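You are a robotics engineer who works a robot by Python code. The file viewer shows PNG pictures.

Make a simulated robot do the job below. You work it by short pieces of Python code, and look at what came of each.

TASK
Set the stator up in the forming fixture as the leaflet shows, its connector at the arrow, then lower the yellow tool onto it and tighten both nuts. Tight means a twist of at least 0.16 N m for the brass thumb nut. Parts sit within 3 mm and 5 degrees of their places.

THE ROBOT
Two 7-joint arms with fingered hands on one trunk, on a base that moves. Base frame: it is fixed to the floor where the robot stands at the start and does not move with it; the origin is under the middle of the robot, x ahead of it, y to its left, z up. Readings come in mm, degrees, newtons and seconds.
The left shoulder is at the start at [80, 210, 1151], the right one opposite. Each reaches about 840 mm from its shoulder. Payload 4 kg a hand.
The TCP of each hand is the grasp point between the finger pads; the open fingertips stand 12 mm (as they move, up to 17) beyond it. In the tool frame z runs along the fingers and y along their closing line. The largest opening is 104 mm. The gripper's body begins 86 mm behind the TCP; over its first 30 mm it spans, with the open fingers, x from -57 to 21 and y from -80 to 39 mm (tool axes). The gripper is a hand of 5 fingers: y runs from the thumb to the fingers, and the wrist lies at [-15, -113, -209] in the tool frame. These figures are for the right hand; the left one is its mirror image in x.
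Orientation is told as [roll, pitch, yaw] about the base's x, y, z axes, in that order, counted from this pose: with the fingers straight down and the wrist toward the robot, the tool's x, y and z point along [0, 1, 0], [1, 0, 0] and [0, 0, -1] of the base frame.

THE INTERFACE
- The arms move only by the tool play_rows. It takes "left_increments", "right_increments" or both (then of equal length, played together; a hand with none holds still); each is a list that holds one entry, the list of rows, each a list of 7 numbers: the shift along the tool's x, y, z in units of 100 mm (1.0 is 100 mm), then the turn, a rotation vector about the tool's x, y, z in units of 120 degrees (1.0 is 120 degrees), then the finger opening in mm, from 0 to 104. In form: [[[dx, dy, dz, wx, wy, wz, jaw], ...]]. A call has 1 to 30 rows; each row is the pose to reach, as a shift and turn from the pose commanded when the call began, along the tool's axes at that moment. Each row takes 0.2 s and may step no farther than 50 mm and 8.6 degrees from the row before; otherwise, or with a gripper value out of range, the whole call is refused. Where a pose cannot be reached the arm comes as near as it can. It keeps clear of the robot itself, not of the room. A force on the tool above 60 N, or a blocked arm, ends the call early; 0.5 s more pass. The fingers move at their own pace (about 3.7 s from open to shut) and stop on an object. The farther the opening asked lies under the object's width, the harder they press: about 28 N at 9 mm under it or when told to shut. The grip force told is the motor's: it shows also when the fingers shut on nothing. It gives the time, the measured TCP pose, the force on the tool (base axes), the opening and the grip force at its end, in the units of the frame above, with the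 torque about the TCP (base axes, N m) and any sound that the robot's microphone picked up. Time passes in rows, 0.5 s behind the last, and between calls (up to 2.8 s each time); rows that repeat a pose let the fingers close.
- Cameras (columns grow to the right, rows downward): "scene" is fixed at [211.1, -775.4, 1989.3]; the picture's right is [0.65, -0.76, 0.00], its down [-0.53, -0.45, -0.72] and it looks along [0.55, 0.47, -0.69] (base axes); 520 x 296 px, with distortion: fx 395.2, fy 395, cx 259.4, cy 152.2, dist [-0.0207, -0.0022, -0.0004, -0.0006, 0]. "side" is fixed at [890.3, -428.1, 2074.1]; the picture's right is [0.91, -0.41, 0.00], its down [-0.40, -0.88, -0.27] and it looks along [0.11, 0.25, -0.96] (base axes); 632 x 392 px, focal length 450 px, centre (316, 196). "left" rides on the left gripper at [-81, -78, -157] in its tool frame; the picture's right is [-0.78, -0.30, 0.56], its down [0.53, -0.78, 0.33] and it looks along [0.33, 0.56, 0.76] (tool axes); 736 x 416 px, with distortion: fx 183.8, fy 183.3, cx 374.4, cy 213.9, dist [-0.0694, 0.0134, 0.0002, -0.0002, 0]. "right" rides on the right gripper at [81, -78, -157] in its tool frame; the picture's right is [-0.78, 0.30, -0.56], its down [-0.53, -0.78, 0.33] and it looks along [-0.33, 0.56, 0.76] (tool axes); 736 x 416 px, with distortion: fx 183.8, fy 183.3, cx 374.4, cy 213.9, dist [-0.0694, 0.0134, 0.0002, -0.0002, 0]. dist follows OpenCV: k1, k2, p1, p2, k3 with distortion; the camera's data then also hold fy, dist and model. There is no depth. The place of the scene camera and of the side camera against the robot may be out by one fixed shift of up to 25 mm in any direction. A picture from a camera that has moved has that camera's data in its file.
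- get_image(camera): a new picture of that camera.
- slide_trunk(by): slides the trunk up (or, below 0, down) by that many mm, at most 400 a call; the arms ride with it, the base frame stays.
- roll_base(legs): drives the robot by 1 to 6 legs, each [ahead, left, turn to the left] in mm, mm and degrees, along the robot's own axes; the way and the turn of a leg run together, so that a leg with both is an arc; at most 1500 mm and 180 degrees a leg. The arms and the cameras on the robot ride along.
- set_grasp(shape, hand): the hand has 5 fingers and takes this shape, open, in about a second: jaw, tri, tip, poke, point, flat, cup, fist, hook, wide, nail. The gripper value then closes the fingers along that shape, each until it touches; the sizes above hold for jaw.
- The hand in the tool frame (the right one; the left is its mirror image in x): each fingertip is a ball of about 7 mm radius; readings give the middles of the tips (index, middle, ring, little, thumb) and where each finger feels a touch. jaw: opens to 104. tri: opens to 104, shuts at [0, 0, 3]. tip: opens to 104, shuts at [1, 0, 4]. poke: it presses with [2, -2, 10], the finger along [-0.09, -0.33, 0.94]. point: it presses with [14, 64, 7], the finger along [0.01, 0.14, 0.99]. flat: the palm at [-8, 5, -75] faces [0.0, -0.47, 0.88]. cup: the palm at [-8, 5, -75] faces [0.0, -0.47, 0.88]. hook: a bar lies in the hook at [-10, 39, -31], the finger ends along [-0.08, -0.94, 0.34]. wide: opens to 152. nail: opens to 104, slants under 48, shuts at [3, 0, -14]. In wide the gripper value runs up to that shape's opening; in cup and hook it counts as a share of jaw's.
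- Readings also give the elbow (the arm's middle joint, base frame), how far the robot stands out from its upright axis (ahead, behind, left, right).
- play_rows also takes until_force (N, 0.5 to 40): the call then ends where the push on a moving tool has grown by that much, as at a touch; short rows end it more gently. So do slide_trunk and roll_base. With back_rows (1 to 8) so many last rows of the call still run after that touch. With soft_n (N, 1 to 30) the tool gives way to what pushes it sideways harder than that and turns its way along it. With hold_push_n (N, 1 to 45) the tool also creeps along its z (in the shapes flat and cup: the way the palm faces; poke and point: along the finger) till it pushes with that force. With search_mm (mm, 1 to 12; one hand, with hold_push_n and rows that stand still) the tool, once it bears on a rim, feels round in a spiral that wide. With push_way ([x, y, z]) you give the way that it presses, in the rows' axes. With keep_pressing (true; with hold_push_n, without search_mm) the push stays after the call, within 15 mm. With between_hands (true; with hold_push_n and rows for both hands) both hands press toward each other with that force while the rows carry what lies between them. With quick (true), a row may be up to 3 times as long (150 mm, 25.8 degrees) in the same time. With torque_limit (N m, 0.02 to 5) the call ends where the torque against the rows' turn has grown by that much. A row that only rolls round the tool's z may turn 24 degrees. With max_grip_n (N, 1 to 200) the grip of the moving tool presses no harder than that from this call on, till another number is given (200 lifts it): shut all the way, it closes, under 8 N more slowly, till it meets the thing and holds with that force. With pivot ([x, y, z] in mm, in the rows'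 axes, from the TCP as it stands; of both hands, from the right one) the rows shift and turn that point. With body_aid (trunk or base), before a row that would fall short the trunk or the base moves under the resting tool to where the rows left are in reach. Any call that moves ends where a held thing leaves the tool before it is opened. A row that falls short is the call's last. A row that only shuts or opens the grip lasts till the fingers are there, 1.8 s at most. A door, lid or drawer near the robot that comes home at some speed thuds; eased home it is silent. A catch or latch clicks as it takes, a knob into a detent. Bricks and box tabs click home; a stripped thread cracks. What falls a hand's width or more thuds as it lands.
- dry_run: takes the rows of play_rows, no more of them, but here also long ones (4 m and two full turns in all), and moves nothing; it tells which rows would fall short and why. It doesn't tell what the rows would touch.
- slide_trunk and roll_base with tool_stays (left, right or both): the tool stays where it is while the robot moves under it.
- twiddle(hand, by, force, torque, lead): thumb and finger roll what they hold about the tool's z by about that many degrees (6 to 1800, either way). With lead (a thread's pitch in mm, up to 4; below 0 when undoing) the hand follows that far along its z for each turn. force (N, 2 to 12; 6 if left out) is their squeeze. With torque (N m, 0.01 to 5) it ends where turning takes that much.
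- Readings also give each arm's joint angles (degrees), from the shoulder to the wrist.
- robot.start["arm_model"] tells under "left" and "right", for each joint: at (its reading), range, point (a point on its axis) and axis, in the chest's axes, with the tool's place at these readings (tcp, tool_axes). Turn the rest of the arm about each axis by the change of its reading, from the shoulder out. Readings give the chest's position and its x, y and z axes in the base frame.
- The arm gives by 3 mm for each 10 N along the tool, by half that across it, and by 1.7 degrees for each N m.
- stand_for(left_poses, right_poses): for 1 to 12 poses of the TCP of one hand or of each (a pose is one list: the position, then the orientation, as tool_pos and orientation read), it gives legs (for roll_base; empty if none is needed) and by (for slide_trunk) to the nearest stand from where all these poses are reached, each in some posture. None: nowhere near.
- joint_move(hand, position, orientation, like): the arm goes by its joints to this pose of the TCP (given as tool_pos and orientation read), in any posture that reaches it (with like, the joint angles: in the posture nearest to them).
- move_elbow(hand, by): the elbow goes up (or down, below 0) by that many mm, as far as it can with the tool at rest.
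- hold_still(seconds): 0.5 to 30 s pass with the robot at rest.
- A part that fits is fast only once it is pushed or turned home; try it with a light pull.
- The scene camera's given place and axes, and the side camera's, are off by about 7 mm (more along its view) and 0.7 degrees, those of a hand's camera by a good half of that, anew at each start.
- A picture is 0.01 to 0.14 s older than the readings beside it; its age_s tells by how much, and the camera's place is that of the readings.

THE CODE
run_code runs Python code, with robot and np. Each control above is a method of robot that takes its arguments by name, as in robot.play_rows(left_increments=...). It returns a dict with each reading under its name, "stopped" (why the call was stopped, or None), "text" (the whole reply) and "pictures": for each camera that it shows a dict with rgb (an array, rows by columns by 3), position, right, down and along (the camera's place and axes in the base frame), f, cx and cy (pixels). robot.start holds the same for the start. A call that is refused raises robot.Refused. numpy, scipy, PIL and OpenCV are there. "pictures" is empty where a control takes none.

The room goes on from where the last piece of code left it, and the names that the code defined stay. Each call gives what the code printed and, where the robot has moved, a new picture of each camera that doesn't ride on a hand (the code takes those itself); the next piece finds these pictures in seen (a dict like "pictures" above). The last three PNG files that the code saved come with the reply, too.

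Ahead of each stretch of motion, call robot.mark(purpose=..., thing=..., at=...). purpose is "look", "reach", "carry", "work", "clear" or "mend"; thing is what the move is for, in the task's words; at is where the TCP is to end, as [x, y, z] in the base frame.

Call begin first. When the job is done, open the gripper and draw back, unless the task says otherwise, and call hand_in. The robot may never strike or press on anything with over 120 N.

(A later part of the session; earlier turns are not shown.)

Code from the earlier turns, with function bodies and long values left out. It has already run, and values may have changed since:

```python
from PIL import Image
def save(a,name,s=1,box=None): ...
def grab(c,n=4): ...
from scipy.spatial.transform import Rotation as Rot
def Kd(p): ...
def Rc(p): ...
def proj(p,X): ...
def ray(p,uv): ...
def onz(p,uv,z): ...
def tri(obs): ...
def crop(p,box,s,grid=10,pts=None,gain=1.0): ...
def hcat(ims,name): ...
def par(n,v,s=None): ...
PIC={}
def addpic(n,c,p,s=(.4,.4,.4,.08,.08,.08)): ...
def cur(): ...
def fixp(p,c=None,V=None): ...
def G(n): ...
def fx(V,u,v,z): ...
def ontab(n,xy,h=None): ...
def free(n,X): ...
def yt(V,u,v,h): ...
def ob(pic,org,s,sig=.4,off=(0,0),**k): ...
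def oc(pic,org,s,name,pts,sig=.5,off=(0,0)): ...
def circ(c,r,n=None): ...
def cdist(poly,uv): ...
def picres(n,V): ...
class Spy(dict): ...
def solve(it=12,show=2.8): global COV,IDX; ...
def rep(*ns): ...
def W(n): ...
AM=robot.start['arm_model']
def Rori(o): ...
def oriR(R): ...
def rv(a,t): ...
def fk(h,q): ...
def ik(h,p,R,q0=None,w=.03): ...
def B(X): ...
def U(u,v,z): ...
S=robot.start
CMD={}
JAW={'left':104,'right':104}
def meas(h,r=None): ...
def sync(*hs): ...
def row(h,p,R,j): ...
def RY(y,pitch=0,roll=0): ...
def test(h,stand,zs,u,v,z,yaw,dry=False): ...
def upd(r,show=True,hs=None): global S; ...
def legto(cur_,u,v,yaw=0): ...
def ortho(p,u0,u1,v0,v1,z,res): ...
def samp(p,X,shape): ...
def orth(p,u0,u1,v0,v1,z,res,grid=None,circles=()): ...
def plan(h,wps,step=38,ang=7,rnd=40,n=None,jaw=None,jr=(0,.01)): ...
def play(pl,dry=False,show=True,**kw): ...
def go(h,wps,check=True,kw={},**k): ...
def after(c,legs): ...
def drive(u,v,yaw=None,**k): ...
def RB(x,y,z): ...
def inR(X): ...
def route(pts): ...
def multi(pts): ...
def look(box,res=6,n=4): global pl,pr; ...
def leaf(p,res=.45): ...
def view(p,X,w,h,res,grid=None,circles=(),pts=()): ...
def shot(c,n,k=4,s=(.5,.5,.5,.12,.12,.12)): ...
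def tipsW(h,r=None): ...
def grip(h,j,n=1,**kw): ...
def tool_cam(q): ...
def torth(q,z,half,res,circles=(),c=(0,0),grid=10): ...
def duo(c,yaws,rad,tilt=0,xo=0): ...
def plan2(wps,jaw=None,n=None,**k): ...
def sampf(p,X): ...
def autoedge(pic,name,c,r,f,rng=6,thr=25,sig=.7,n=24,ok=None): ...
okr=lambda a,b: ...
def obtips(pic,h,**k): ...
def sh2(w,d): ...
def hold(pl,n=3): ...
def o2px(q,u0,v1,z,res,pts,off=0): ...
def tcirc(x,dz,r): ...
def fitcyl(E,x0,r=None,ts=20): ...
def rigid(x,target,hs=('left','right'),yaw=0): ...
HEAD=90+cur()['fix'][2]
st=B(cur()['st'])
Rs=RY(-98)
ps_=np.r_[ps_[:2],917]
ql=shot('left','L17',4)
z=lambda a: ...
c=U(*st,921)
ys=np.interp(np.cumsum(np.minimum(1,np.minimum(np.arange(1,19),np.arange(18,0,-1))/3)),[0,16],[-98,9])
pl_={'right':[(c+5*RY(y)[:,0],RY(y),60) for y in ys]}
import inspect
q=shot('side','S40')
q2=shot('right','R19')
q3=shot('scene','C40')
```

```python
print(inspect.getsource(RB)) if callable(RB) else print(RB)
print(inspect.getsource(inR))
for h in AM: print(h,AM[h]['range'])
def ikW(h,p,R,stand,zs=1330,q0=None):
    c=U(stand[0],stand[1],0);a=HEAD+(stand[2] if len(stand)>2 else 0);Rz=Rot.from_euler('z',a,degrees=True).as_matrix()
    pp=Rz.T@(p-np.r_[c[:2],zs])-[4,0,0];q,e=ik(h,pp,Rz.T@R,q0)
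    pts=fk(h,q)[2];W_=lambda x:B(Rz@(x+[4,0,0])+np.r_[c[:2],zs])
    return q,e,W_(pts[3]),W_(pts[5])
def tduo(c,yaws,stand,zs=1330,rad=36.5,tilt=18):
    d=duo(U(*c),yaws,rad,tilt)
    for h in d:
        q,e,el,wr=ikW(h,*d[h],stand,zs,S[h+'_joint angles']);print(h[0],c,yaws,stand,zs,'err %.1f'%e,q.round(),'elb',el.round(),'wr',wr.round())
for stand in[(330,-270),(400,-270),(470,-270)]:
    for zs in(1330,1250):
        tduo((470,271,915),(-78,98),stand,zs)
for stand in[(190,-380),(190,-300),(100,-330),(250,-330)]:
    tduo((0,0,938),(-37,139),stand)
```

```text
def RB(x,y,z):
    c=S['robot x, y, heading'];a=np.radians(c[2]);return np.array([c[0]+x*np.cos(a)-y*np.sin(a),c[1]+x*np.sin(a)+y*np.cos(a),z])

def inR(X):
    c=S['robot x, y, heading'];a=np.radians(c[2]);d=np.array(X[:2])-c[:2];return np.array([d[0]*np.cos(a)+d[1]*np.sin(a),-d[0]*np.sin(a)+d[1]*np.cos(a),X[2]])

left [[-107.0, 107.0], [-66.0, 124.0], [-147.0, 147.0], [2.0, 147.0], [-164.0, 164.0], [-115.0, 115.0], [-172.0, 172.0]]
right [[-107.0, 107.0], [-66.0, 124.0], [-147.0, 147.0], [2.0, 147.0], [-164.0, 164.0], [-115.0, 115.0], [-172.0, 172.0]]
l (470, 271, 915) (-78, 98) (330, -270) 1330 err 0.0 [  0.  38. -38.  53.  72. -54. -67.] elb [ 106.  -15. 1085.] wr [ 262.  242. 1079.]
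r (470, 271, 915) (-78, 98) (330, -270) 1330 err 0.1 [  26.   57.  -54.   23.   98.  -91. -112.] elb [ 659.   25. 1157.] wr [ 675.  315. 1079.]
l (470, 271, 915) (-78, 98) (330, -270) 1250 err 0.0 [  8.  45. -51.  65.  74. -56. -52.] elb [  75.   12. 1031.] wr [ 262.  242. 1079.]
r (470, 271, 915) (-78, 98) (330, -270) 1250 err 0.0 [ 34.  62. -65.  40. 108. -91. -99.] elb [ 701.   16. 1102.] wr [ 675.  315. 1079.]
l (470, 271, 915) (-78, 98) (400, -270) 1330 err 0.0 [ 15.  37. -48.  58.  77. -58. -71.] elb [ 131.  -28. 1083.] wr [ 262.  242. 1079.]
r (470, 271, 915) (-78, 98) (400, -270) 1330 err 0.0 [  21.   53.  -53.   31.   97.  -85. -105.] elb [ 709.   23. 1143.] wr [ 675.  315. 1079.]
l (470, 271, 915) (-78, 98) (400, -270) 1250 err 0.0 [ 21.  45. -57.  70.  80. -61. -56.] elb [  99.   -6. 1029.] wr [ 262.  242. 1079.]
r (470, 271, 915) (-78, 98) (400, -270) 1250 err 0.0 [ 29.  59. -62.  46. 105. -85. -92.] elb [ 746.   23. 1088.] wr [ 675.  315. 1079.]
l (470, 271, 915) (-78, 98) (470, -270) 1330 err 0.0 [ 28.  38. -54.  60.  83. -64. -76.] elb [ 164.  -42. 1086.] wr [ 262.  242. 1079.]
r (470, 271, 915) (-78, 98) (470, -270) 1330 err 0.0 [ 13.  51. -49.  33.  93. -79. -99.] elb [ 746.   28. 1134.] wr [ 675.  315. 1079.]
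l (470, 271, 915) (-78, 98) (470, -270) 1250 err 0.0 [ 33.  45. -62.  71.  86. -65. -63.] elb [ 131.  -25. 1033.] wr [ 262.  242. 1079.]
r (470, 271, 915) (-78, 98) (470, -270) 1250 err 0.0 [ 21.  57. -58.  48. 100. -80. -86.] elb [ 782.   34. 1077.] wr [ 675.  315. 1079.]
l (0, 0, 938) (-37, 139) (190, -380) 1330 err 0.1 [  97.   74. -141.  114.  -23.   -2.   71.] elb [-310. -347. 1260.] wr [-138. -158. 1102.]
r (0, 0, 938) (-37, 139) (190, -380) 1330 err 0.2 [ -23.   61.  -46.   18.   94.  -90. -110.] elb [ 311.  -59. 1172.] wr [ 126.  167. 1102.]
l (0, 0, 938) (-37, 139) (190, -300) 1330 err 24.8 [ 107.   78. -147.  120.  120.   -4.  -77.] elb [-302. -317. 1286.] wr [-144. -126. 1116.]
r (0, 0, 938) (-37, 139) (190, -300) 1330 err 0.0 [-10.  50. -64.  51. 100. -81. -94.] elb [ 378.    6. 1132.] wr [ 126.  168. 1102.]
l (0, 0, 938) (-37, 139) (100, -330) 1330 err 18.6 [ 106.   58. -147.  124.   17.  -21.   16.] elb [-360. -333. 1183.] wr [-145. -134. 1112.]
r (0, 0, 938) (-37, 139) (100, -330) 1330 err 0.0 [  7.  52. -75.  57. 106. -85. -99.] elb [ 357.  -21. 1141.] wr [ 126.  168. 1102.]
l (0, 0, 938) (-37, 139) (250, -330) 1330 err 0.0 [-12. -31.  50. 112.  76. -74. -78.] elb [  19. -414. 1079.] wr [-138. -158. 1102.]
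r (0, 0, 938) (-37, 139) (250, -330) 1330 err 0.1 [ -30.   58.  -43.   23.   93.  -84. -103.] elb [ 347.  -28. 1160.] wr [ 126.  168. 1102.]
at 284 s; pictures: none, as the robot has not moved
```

```python
for stand in[(190,-380,20),(190,-380,30),(220,-370,30),(250,-350,35),(280,-350,41)]:
    tduo((0,0,938),(-37,139),stand)
    tduo((0,0,1000),(-37,139),stand)
for n,(c,p,*_) in PIC.items():
    if c in('left','right'): print(n,B(p['position']).round(),end='; ')
```

```text
l (0, 0, 938) (-37, 139) (190, -380, 20) 1330 err 0.0 [  75.   54. -121.  105.   68.  -23.  -27.] elb [-283. -414. 1163.] wr [-138. -158. 1102.]
r (0, 0, 938) (-37, 139) (190, -380, 20) 1330 err 0.0 [ 18.  50. -70.  54. 103. -82. -96.] elb [ 370.   -5. 1135.] wr [ 126.  168. 1102.]
l (0, 0, 1000) (-37, 139) (190, -380, 20) 1330 err 0.0 [  75.   57. -113.  114.   66.  -32.  -18.] elb [-290. -417. 1175.] wr [-138. -158. 1164.]
r (0, 0, 1000) (-37, 139) (190, -380, 20) 1330 err 0.0 [ 22.  56. -72.  63. 107. -83. -87.] elb [ 384.   13. 1159.] wr [ 126.  168. 1164.]
l (0, 0, 938) (-37, 139) (190, -380, 30) 1330 err 0.0 [ 69.  24. -98.  99.  61. -52. -47.] elb [-155. -455. 1058.] wr [-138. -158. 1102.]
r (0, 0, 938) (-37, 139) (190, -380, 30) 1330 err 0.0 [ 38.  48. -77.  65. 102. -81. -92.] elb [ 380.    9. 1126.] wr [ 126.  168. 1102.]
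l (0, 0, 1000) (-37, 139) (190, -380, 30) 1330 err 0.0 [ 48.  10. -62. 107.  50. -74. -47.] elb [ -81. -423. 1033.] wr [-138. -158. 1164.]
r (0, 0, 1000) (-37, 139) (190, -380, 30) 1330 err 0.0 [ 40.  54. -78.  73. 107. -82. -84.] elb [ 392.   28. 1152.] wr [ 126.  168. 1164.]
l (0, 0, 938) (-37, 139) (220, -370, 30) 1330 err 0.0 [ 73.  29. -99.  98.  68. -51. -51.] elb [-145. -457. 1070.] wr [-138. -158. 1102.]
r (0, 0, 938) (-37, 139) (220, -370, 30) 1330 err 0.0 [ 32.  47. -73.  64. 100. -79. -90.] elb [ 387.   20. 1122.] wr [ 126.  168. 1102.]
l (0, 0, 1000) (-37, 139) (220, -370, 30) 1330 err 0.0 [ 56.  12. -64. 106.  55. -77. -51.] elb [ -61. -419. 1035.] wr [-138. -158. 1164.]
r (0, 0, 1000) (-37, 139) (220, -370, 30) 1330 err 0.0 [ 34.  53. -75.  72. 105. -80. -82.] elb [ 398.   40. 1147.] wr [ 126.  168. 1164.]
l (0, 0, 938) (-37, 139) (250, -350, 35) 1330 err 0.0 [ 55.  10. -63.  95.  58. -74. -66.] elb [ -12. -422. 1033.] wr [-138. -158. 1102.]
r (0, 0, 938) (-37, 139) (250, -350, 35) 1330 err 0.0 [ 36.  44. -74.  69.  97. -76. -86.] elb [ 398.   41. 1112.] wr [ 126.  168. 1102.]
l (0, 0, 1000) (-37, 139) (250, -350, 35) 1330 err 0.0 [ 60.  25. -77. 103.  66. -70. -50.] elb [ -90. -435. 1056.] wr [-138. -158. 1164.]
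r (0, 0, 1000) (-37, 139) (250, -350, 35) 1330 err 0.0 [ 38.  51. -75.  76. 102. -77. -77.] elb [ 407.   64. 1137.] wr [ 126.  168. 1164.]
l (0, 0, 938) (-37, 139) (280, -350, 41) 1330 err 0.0 [ 47.  25. -70.  87.  71. -66. -64.] elb [ -53. -443. 1055.] wr [-138. -158. 1102.]
r (0, 0, 938) (-37, 139) (280, -350, 41) 1330 err 0.0 [ 41.  43. -73.  69.  96. -75. -84.] elb [ 402.   49. 1108.] wr [ 126.  168. 1102.]
l (0, 0, 1000) (-37, 139) (280, -350, 41) 1330 err 0.0 [ 49.  35. -75.  95.  76. -65. -51.] elb [-101. -445. 1082.] wr [-138. -158. 1164.]
r (0, 0, 1000) (-37, 139) (280, -350, 41) 1330 err 0.0 [ 43.  50. -75.  77. 100. -76. -76.] elb [ 410.   74. 1133.] wr [ 126.  168. 1164.]
left0 [-750.  163. 1211.]; right0 [-765. -149. 1160.]; left1 [-758.  129. 1390.]; right1 [-736. -179. 1340.]; left2 [  55. -356. 1259.]; right2 [ 253. -361. 1258.]; left3 [  20.    3. 1256.]; right3 [ 219.    4. 1256.]; L4 [-323.  -26. 1036.]; L5 [-380.  -14.  981.]; L6 [-378.  -16.  986.]; L7 [-377.  -14. 1037.]; L8 [-409.  -38. 1069.]; R8 [ -83.    2. 1257.]; L9 [-639.   69. 1017.]; R9 [-458. -126. 1018.]; L10 [-164.   28. 1166.]; R10 [  18. -168. 1166.]; L11 [-179.   17.  998.]; R11 [   4. -176.  999.]; L12 [-186.   15.  983.]; R12 [  -3. -181.  989.]; L13 [-180.   35. 1199.]; R13 [  26. -182. 1200.]; R14 [ 395.  355. 1158.]; L14 [-172.  -50. 1227.]; R15 [ 407.  365. 1105.]; R16 [ 405.  368. 1063.]; R17 [ 404.  369. 1086.]; L17 [-170.  -48. 1227.]; R18 [ 398.  181. 1076.]; R19 [ 398.  181. 1076.];
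at 284 s; pictures: none, as the robot has not moved
```

```python
ims=[Image.fromarray(G(n)['rgb'].astype(np.uint8)) for n in('right2','left2')]
hcat(ims,'a.png')
hcat([orth(G(n),-800,1200,-1600,400,0,4,grid=200) for n in('right2','R14','R10')],'b.png')
hcat([Image.fromarray(G(n)['rgb'].astype(np.uint8)) for n in('R14','L13')],'c.png')
```

```text
at 284 s; pictures: a.png, b.png, c.png
```

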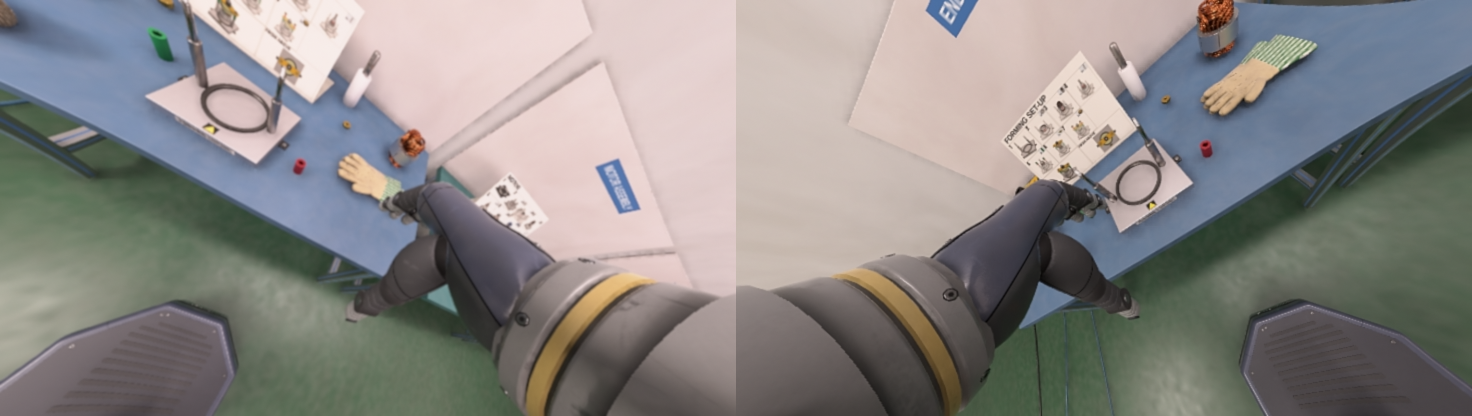

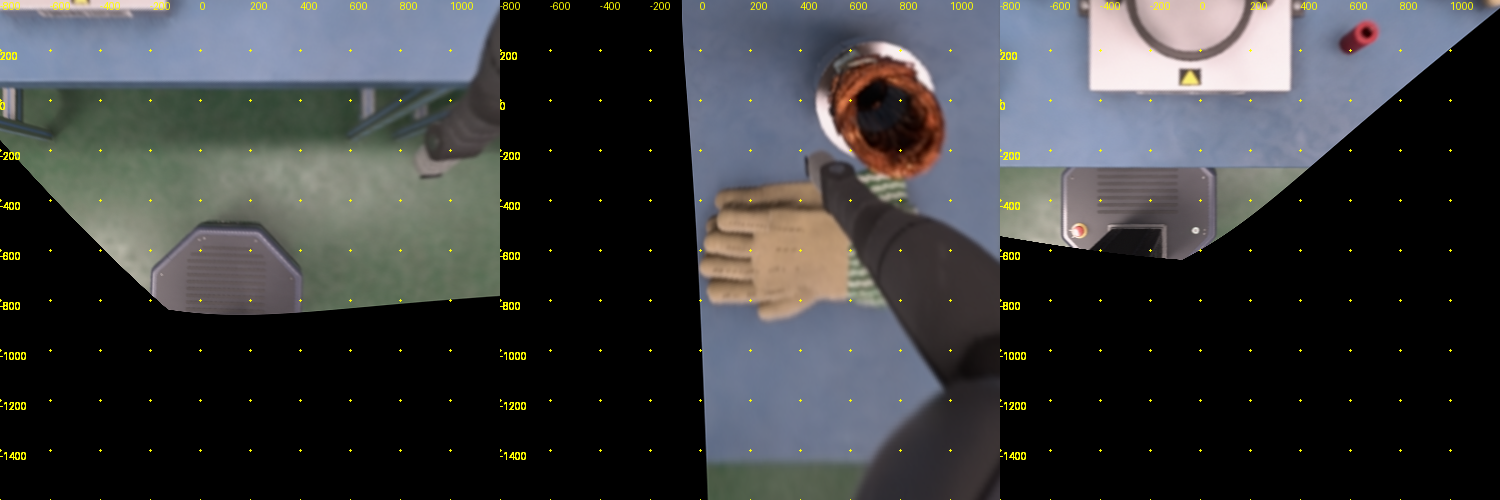

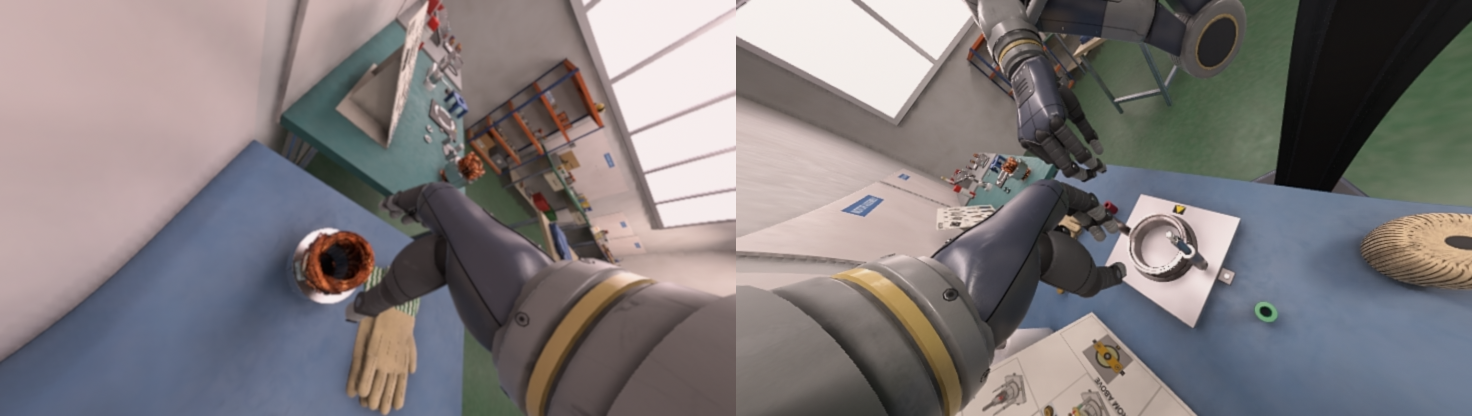

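```python
tduo((470,271,915),(-78,98),(280,-270,10))
robot.mark(purpose='clear',thing='stator',at=list(U(480,250,1010)))
grip('right',104)
p,R=CMD['right']
go('right',[(p+[0,0,55],None),(U(480,250,1010),RY(20))])
upd(robot.set_grasp(shape='tri',hand='right'));JAW['right']=104
```

```text
l (470, 271, 915) (-78, 98) (280, -270, 10) 1330 err 0.0 [-29.  49. -15.  29.  66. -52. -76.] elb [ 124.  -22. 1121.] wr [ 262.  242. 1079.]
r (470, 271, 915) (-78, 98) (280, -270, 10) 1330 err 0.1 [  49.   56.  -65.   30.  104.  -94. -115.] elb [ 639.   27. 1158.] wr [ 675.  315. 1079.]
t 286.1 stopped: None base [1244.9, -629.2, 79.5] chest [1247.8, -626.7, 1329.6]
  right B [465.8 271.4 917.7] ori [ 0.  -0.2  9. ] F [-0.7, -0.3, 1.1] T [0.02, 0.0, 0.02] open 97.8 grip 0.2 q [49.4, 34.8, -45.7, 71.3, 34.9, -60.8, -17.6]
   left_mean force [-0.13, 0.01, -0.03]
   right_mean force [0.06, -0.23, 1.18]
   right_touch [None, None, None, None, [0.6, -42.6, -16.2]]
   right joints allow a turn about the tool's z of [140.0, -80.0]
   stops so far 17
[[5.2, 59.2, 2.7], [-10.8, 59.2, 4.4], [-27.1, 60.8, -0.5], [-42.3, 57.9, -19.2], [0.2, -61.3, 0.5]]
dry 6 every row is in reach
t 288.8 stopped: None base [1244.9, -629.2, 79.5] chest [1248.0, -626.5, 1329.9]
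  right B [ 480.8  250.6 1011.4] ori [-0.1  0.  20.1] F [0.7, 0.5, 0.1] T [0.04, 0.02, -0.03] open 96.5 grip 0.1 q [54.0, 43.0, -44.0, 79.4, 46.9, -76.9, -26.3]
   right joints allow a turn about the tool's z of [180.0, -90.0]
   stops so far 17
t 289.8 stopped: None base [1244.9, -629.2, 79.5] chest [1248.0, -626.6, 1329.9]
  left B [-202.7   58.9 1070.4] ori [  0.   -0.2 -30.1] F [-0.5, 0.3, -0.3] T [0.02, 0.0, -0.02] open 98.9 grip 0.1 q [102.5, 51.5, -76.8, 116.5, 74.7, -82.4, -25.4]
  right B [ 480.8  250.5 1011.5] ori [ 0.   0.  20.1] F [0.0, 0.0, 0.0] T [-0.02, -0.01, 0.02] open 96.6 grip 0.2 q [54.1, 43.0, -44.0, 79.5, 46.8, -76.9, -26.3]
   stops so far 17
at 290 s; pictures: scene, side
```

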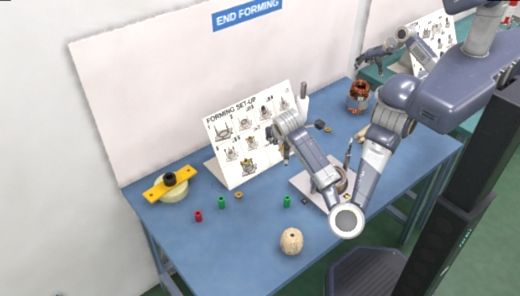

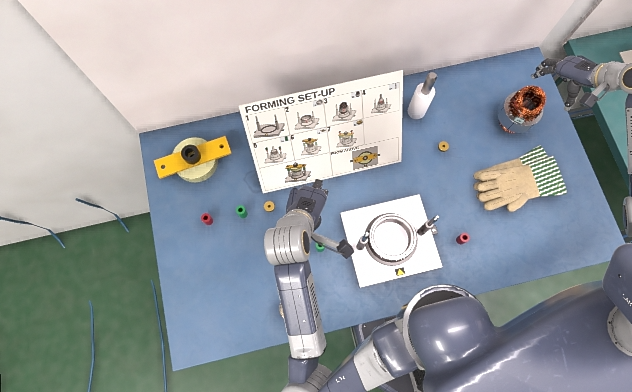

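```python
shot('right','R20')
d=duo(U(413,189,1030),(-88,88),55,18)
robot.mark(purpose='reach',thing='stator',at=list(U(470,271,915)))
pl={'left':plan('left',[(U(150,110,1069),RY(-65,-10)),d['left']],jaw=34,rnd=150)}
pl['right']=plan('right',[d['right']],jaw=34,n=len(pl['left']))
if play(pl,dry=True):
    play(pl);print(S['left_fingertips'],S['right_fingertips'],B(S['left_elbow']),B(S['right_elbow']))
```

```text
dry 18 every row is in reach
t 297.7 stopped: None base [1244.9, -629.2, 79.5] chest [1249.1, -625.7, 1328.3]
  left B [ 356.9  185.9 1027.6] ori [ -0.1 -18.  -87.7] F [-0.6, 0.0, -0.3] T [0.04, 0.02, -0.01] open 33.6 grip 0.0 q [-6.2, 59.8, -62.7, 55.3, 88.0, -49.4, -48.5]
  right B [ 469.5  187.2 1031.1] ori [ -0.1 -18.   88.1] F [-0.3, 0.7, 1.2] T [-0.04, -0.02, 0.0] open 34.2 grip 0.1 q [50.5, 56.7, -40.0, 47.0, 87.3, -109.6, -97.7]
   left joints allow a turn about the tool's z of [40.0, -160.0]
   right joints allow a turn about the tool's z of [170.0, -70.0]
   stops so far 17
[[-8.3, 24.0, 3.4], [8.6, 24.1, 4.3], [25.2, -7.0, -55.7], [35.7, -7.6, -62.4], [-0.1, -24.5, 3.6]] [[8.4, 23.9, 4.1], [-9.0, 23.7, 4.2], [-24.7, -6.6, -54.8], [-36.3, -7.8, -61.6], [-0.3, -25.3, 2.4]] [ -64.2   23.1 1169.2] [ 536.8  -84.9 1153.1]
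at 298 s; pictures: scene, side
```

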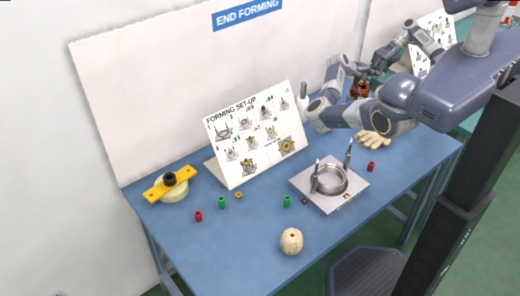

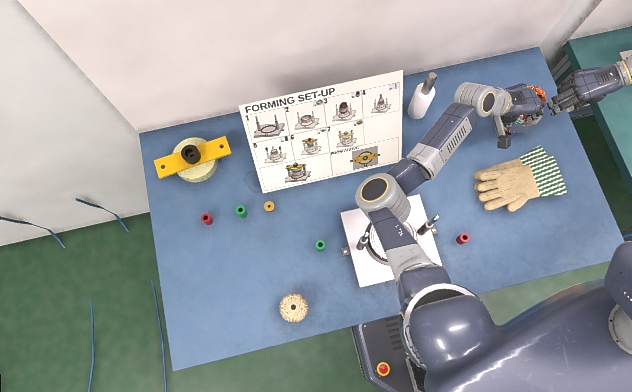

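```python
drive(280,-265,9)
upd(S);print(B(S['left_elbow']),B(S['right_elbow']))
qL=shot('left','L21');qR=shot('right','R21')
hcat([Image.fromarray(q['rgb'].astype(np.uint8)) for q in(qL,qR)],'a.png')
hcat([orth(q,390,550,190,350,930,.33,grid=20,circles=[(*st,45),(*st,28)]) for q in(qL,qR,G('R20'))],'b.png')
hcat([orth(q,390,550,190,350,883,.33,grid=20,circles=[(*st,56.7),(*st,28)]) for q in(qL,qR,G('R20'))],'c.png')
```

```text
leg [  34.1 -151.3    8.9] t 299.8 None at [ 280.7 -262.7   88.4] [1402.1, -605.8, 1330.2]
t 299.8 stopped: None base [1399.9, -609.2, 88.4] chest [1402.1, -605.8, 1330.2]
  left B [ 425.6  261.1 1029.8] ori [  0.  -18.  -79.1] F [-0.2, -0.1, 0.5] T [0.01, 0.02, 0.0] open 33.6 grip 0.1 q [-6.1, 59.8, -62.7, 55.5, 87.9, -49.4, -48.3]
  right B [ 536.5  279.5 1030.5] ori [ -0.1 -18.1  96.8] F [-1.1, -0.5, 0.7] T [-0.01, -0.04, 0.04] open 34.2 grip 0.0 q [50.4, 56.7, -40.0, 47.1, 87.3, -109.6, -97.6]
   stops so far 17
[  31.1   36.4 1169.2] [ 646.6   17.7 1153.9]
at 300 s; pictures: scene, side, a.png, b.png, c.png
```

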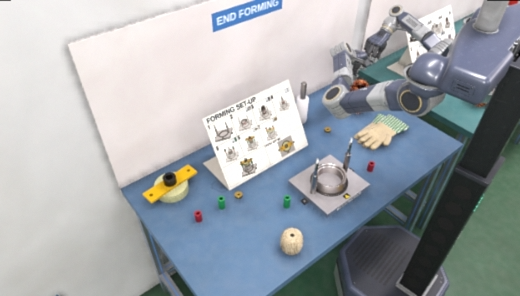

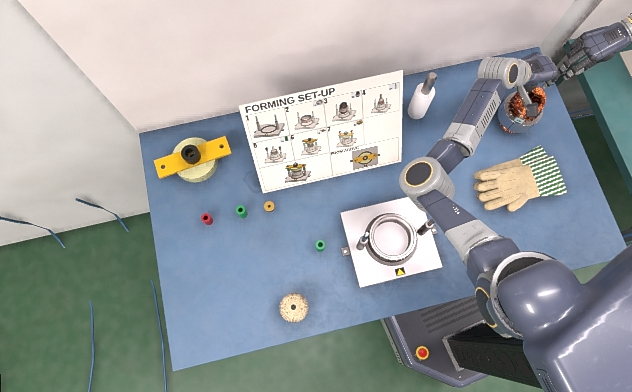

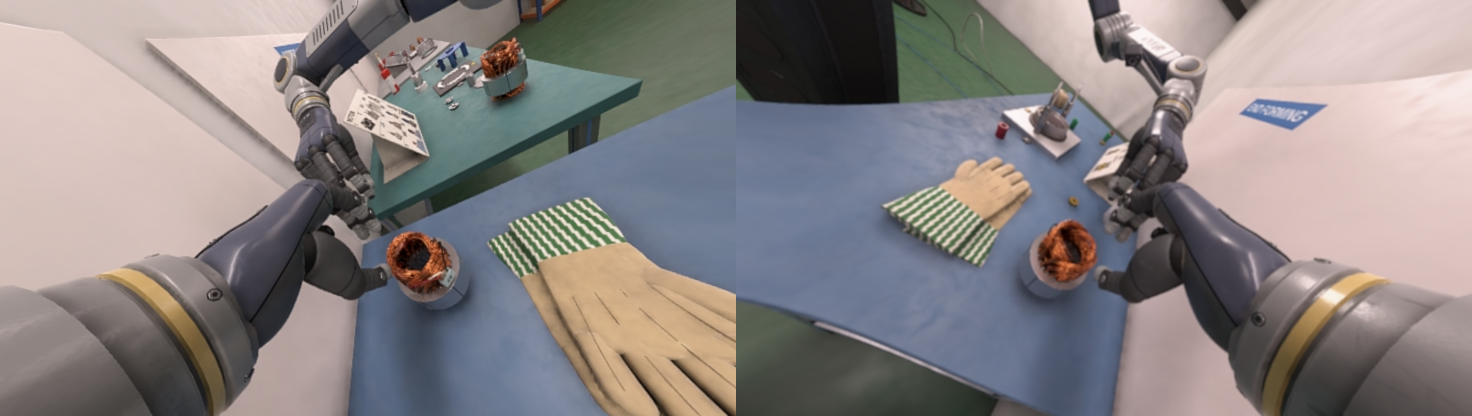

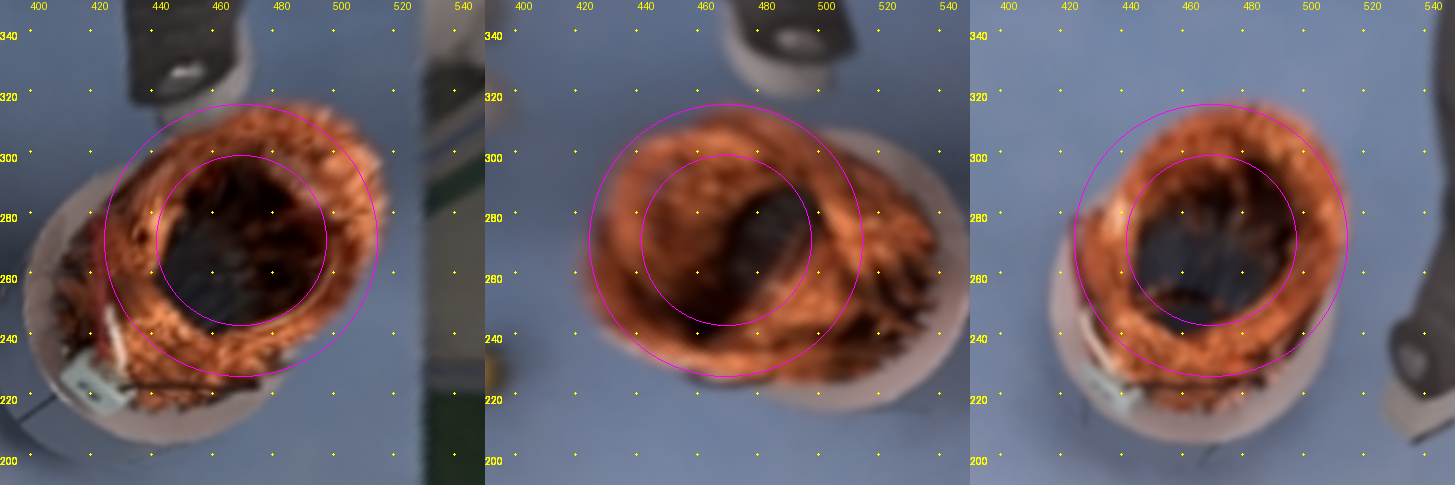

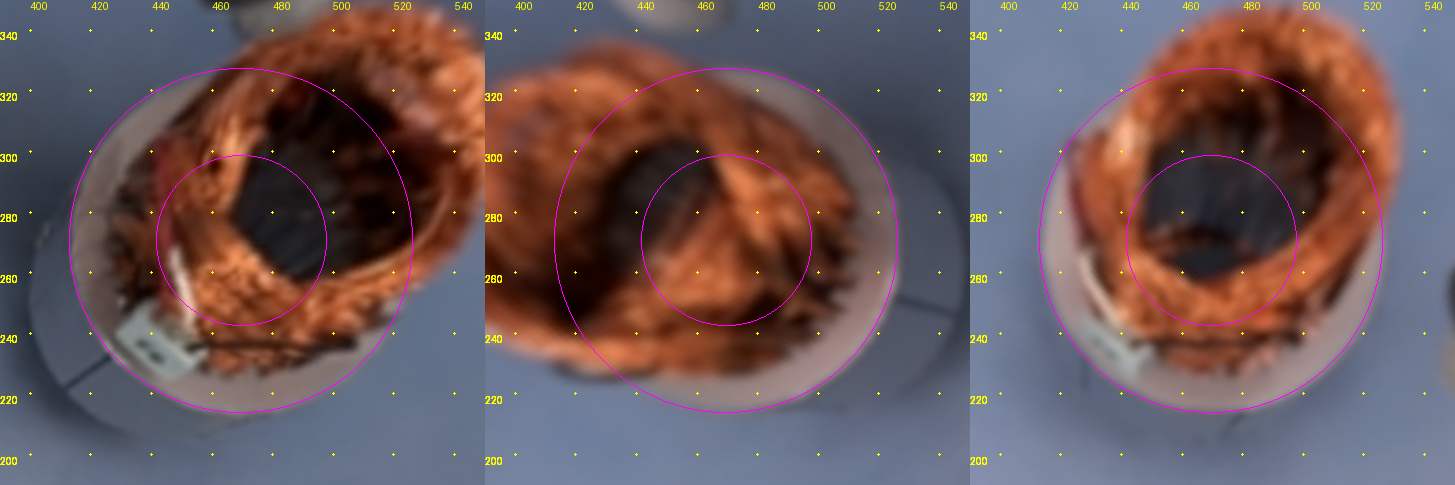

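```python
st=np.array([469.8,270.5]);YS=(-79,99)
d=duo(U(*st,952),YS,37,18)
pl=plan2([d],jaw=30,step=25)
print(play(pl,dry=True))
pl2=plan2([d,sh2(d,[0,0,-40])],jaw=30,step=25)
r=robot.dry_run(**{h+'_increments':[[row(h,*x) for x in v]] for h,v in pl2.items()});print(r['text'][:900])
hcat([crop(G('L21'),(280,90,420,300),4),crop(G('R21'),(330,90,470,300),4)],'a.png')
```

```text
dry 6 every row is in reach
True
every row is in reach
left fingertips at the last pose, as now bent (base frame): [[1671.0, -128.0, 915.0], [1671.0, -111.0, 915.0], [1623.0, -95.0, 963.0], [1620.0, -84.0, 968.0], [1624.0, -120.0, 901.0]]
right fingertips at the last pose, as now bent (base frame): [[1698.0, -128.0, 916.0], [1698.0, -111.0, 916.0], [1746.0, -96.0, 963.0], [1750.0, -85.0, 969.0], [1745.0, -121.0, 902.0]]
at 300 s; pictures: scene, side, a.png
```

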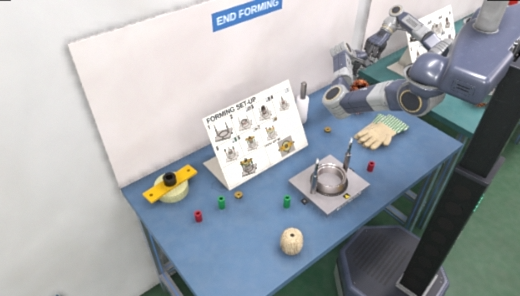

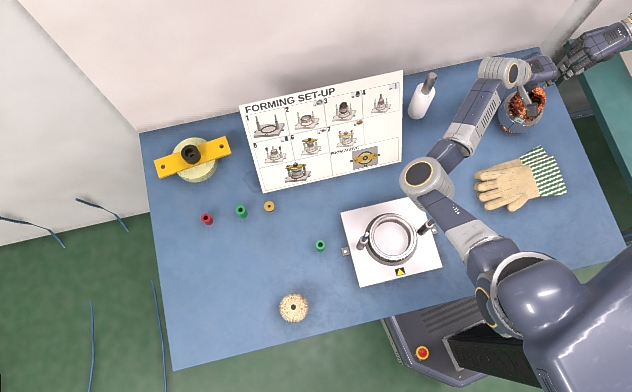

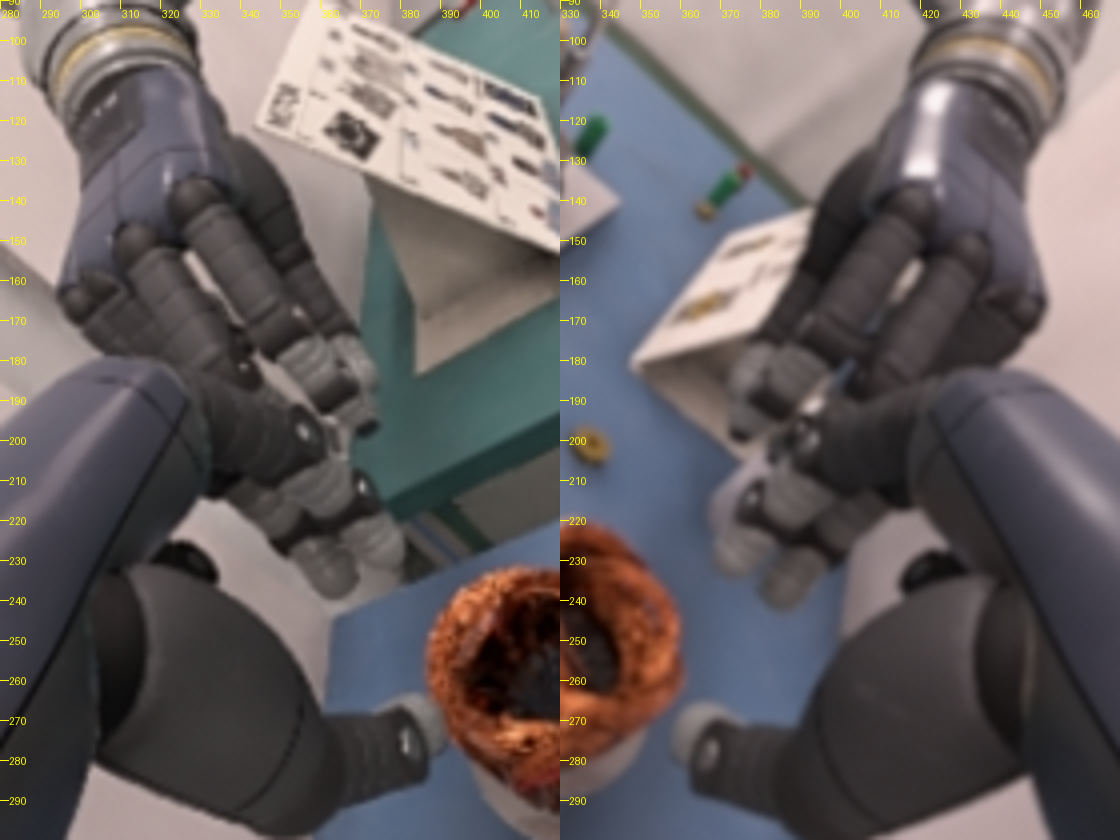

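```python
def ontx(q,px,x):
    t=tool_cam(q);X0=t['position'];X1=onz(t,px,0) if True else None
    dd=X1-X0;return X0+dd*(x-X0[0])/dd[0]
try:
    print(ontx(G('L21'),(356.2,198),-17),ontx(G('L21'),(370.5,211.3),-15))
except Exception as e: print(e)
```

```text
[-17.   41.2 -33.9] [-15.   36.7  -8.6]
at 300 s; pictures: none, as the robot has not moved
```

```python
dL=duo(U(*st,955),YS,37,18);dR=duo(U(*st,958),YS,48,18)
pl=plan2([{'left':dL['left'],'right':dR['right']}],jaw=30,step=25)
play(pl);print(B(dL['left'][0]),B(dR['right'][0]))
e=CMD['left'][0]-meas('left')[0];print('err',e)
go('left',[(dL['left'][0]+[e[0],e[1],-43],None)],step=12,kw=dict(until_force=6))
print(B(S['left_elbow']),[B(t) for t in tipsW('left')[[0,1,4]]])
qL=shot('left','L22');qR=shot('right','R22')
hcat([crop(qL,(280,130,480,330),3.5),crop(qR,(290,130,490,330),3.5)],'a.png')
```

```text
t 301.4 stopped: None base [1399.8, -609.2, 88.4] chest [1401.3, -605.9, 1329.2]
  left B [432.9 263.7 954.3] ori [ -0.1 -18.  -79. ] F [-2.0, 0.4, 0.8] T [-0.01, -0.04, 0.04] open 29.2 grip 0.1 q [-12.2, 54.1, -58.5, 43.5, 91.2, -45.1, -62.2]
  right B [518.1 279.6 958.6] ori [ -0.1 -18.1  98.8] F [2.4, -0.5, 0.6] T [0.02, 0.15, 0.02] open 29.6 grip 0.1 q [46.3, 53.1, -41.3, 38.3, 83.7, -104.3, -108.0]
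   left_touch [None, [8.8, 55.7, -31.8], None, None, None]
   right_touch [None, [-8.2, 55.0, -27.8], None, None, None]
   left joints allow a turn about the tool's z of [30.0, -20.0]
   right joints allow a turn about the tool's z of [190.0, -60.0]
   stops so far 17
[433.5 263.4 955. ] [517.2 278.  958. ]
err [ 0.5 -0.4  0.7]
dry 6 every row is in reach
t 303.6 stopped: None base [1399.8, -609.2, 88.4] chest [1401.5, -606.0, 1329.2]
  left B [433.9 263.7 910.1] ori [ -0.1 -17.9 -79.1] F [-0.3, -0.7, 0.1] T [-0.02, 0.02, 0.01] open 29.9 grip 0.0 q [-16.7, 52.1, -54.1, 34.4, 95.0, -43.8, -72.8]
   left joints allow a turn about the tool's z of [20.0, -20.0]
   stops so far 17
[  76.5   11.9 1135.3] [array([456.7, 260. , 913.1]), array([453.6, 276.2, 913.1]), array([413.2, 259.9, 900.3])]
at 304 s; pictures: scene, side, a.png
```

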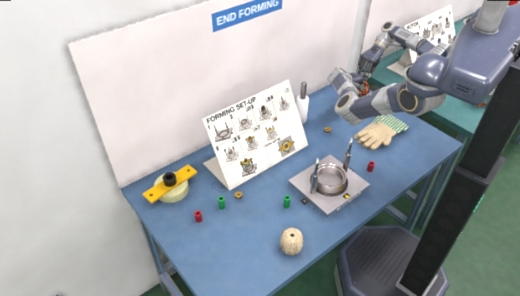

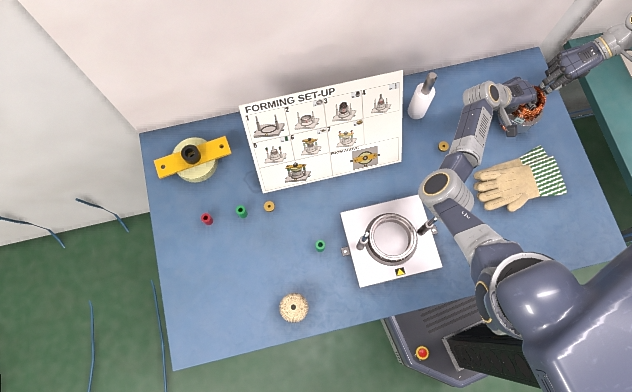

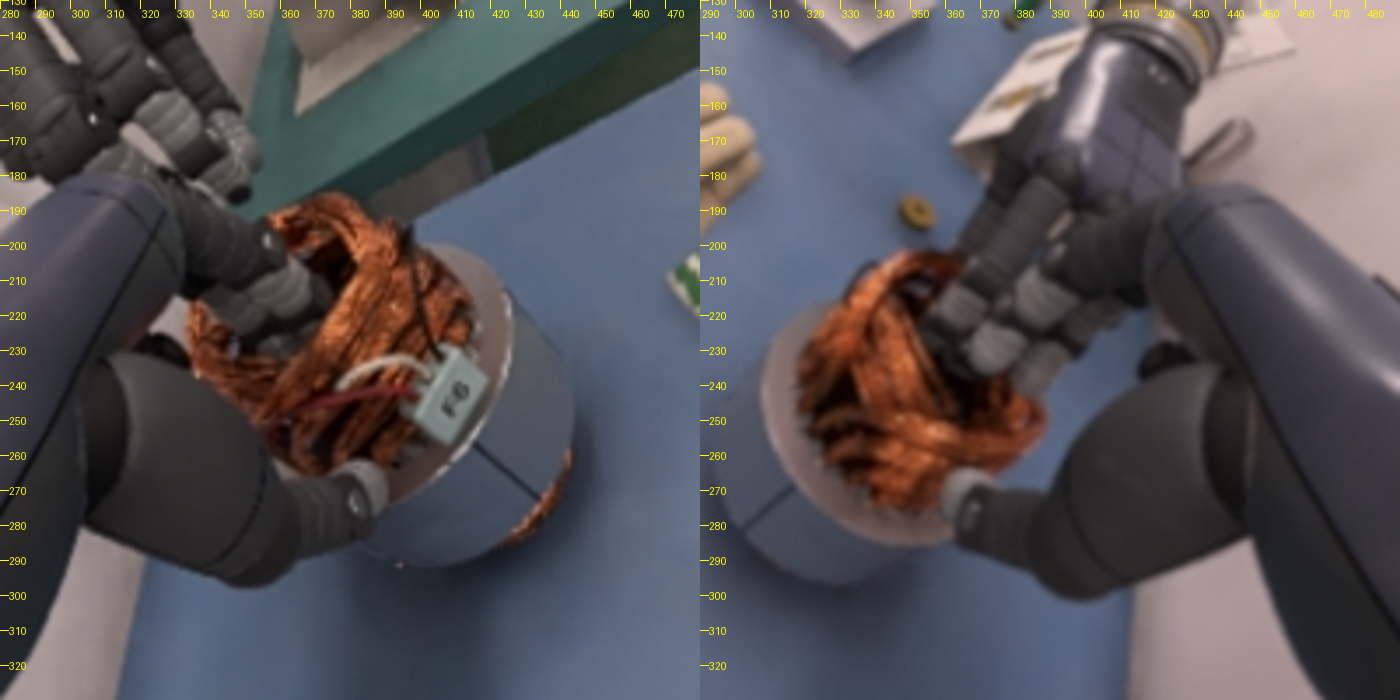

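```python
c0=dict(CMD);upd(robot.slide_trunk(by=-40,tool_stays='both'));sync()
YS=(-72,103);TL=26
dL=duo(U(*st,911.5),YS,37,TL);dR=duo(U(*st,950),YS,44,TL)
pl=plan2([{'left':dL['left'],'right':dR['right']}],jaw=30,step=20,ang=4)
if play(pl,dry=True):
    r=play(pl,until_force=6);print(B(dL['left'][0]),B(dR['right'][0]),B(S['left_elbow']))
    if not r['stopped']:
        grip('left',0,2)
        print([B(t)-[*st,0] for t in tipsW('left')[[0,1,4]]])
qL=shot('left','L23');qR=shot('right','R23')
hcat([crop(qL,(280,130,480,330),3.5),crop(qR,(290,130,490,330),3.5)],'a.png')
hcat([orth(q,390,550,190,350,883,.33,grid=20,circles=[(*st,56.7),(*st,28)]) for q in(qL,qR)],'c.png')
```

```text
t 304.9 stopped: None base [1399.8, -609.2, 88.4] chest [1401.1, -605.6, 1290.5]
  left B [432.5 265.  911.3] ori [  0.  -17.9 -79.1] F [0.3, 0.3, -0.5] T [0.0, -0.01, 0.02] open 29.9 grip 0.1 q [-12.1, 54.5, -59.7, 43.0, 92.6, -44.6, -62.9]
  right B [516.6 280.7 958. ] ori [ -0.2 -17.9  98.7] F [0.5, -0.8, 0.7] T [0.0, 0.0, -0.02] open 30.2 grip 0.0 q [48.0, 54.5, -41.6, 44.7, 86.0, -106.8, -101.5]
   stops so far 17
dry 5 every row is in reach
t 306.4 stopped: None base [1399.8, -609.2, 88.4] chest [1400.9, -605.6, 1290.6]
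  left B [435.1 258.3 912.9] ori [ -0.1 -26.1 -71.9] F [0.4, 0.1, -0.8] T [0.04, 0.03, -0.03] open 29.9 grip 0.1 q [-7.4, 46.0, -58.2, 52.0, 90.9, -35.0, -62.2]
  right B [514.5 279.  949.7] ori [   0.2  -26.3 -256.7] F [0.5, -0.5, 0.3] T [0.01, 0.0, 0.04] open 30.2 grip 0.1 q [42.7, 58.6, -39.6, 27.7, 89.8, -111.6, -112.7]
   left joints allow a turn about the tool's z of [50.0, -10.0]
   right joints allow a turn about the tool's z of [270.0, -10.0]
   stops so far 17
[434.6 259.1 911.5] [512.7 280.4 950. ] [  40.    -7.8 1073.9]
t 308.1 stopped: None base [1399.8, -609.2, 88.4] chest [1400.8, -605.7, 1290.6]
  left B [435.  256.5 910.2] ori [ -0.1 -25.6 -71.9] F [-0.9, -2.2, -0.4] T [-0.07, 0.24, 0.06] open 12.7 grip 28.4 q [-7.5, 46.3, -58.6, 51.9, 90.4, -35.0, -61.3]
   left_mean force [-0.24, -0.34, 0.16]
   left_touch [[-9.1, 10.9, 1.3], [4.8, 8.8, 2.1], None, None, [0.1, -11.4, 3.7]]
   right_mean force [0.17, 0.0, 0.05]
   left joints allow a turn about the tool's z of [50.0, -10.0]
   stops so far 17
[[-7.8, 13.7, 3.0], [4.5, 12.3, 2.2], [24.8, -7.2, -61.5], [36.0, -7.2, -68.0], [-0.7, -14.1, 1.8]]
[array([-19.4, -17.2, 913.4]), array([-24.8,  -6. , 913.5]), array([-45.9, -18.4, 902.5])]
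at 308 s; pictures: scene, side, a.png, c.png
```

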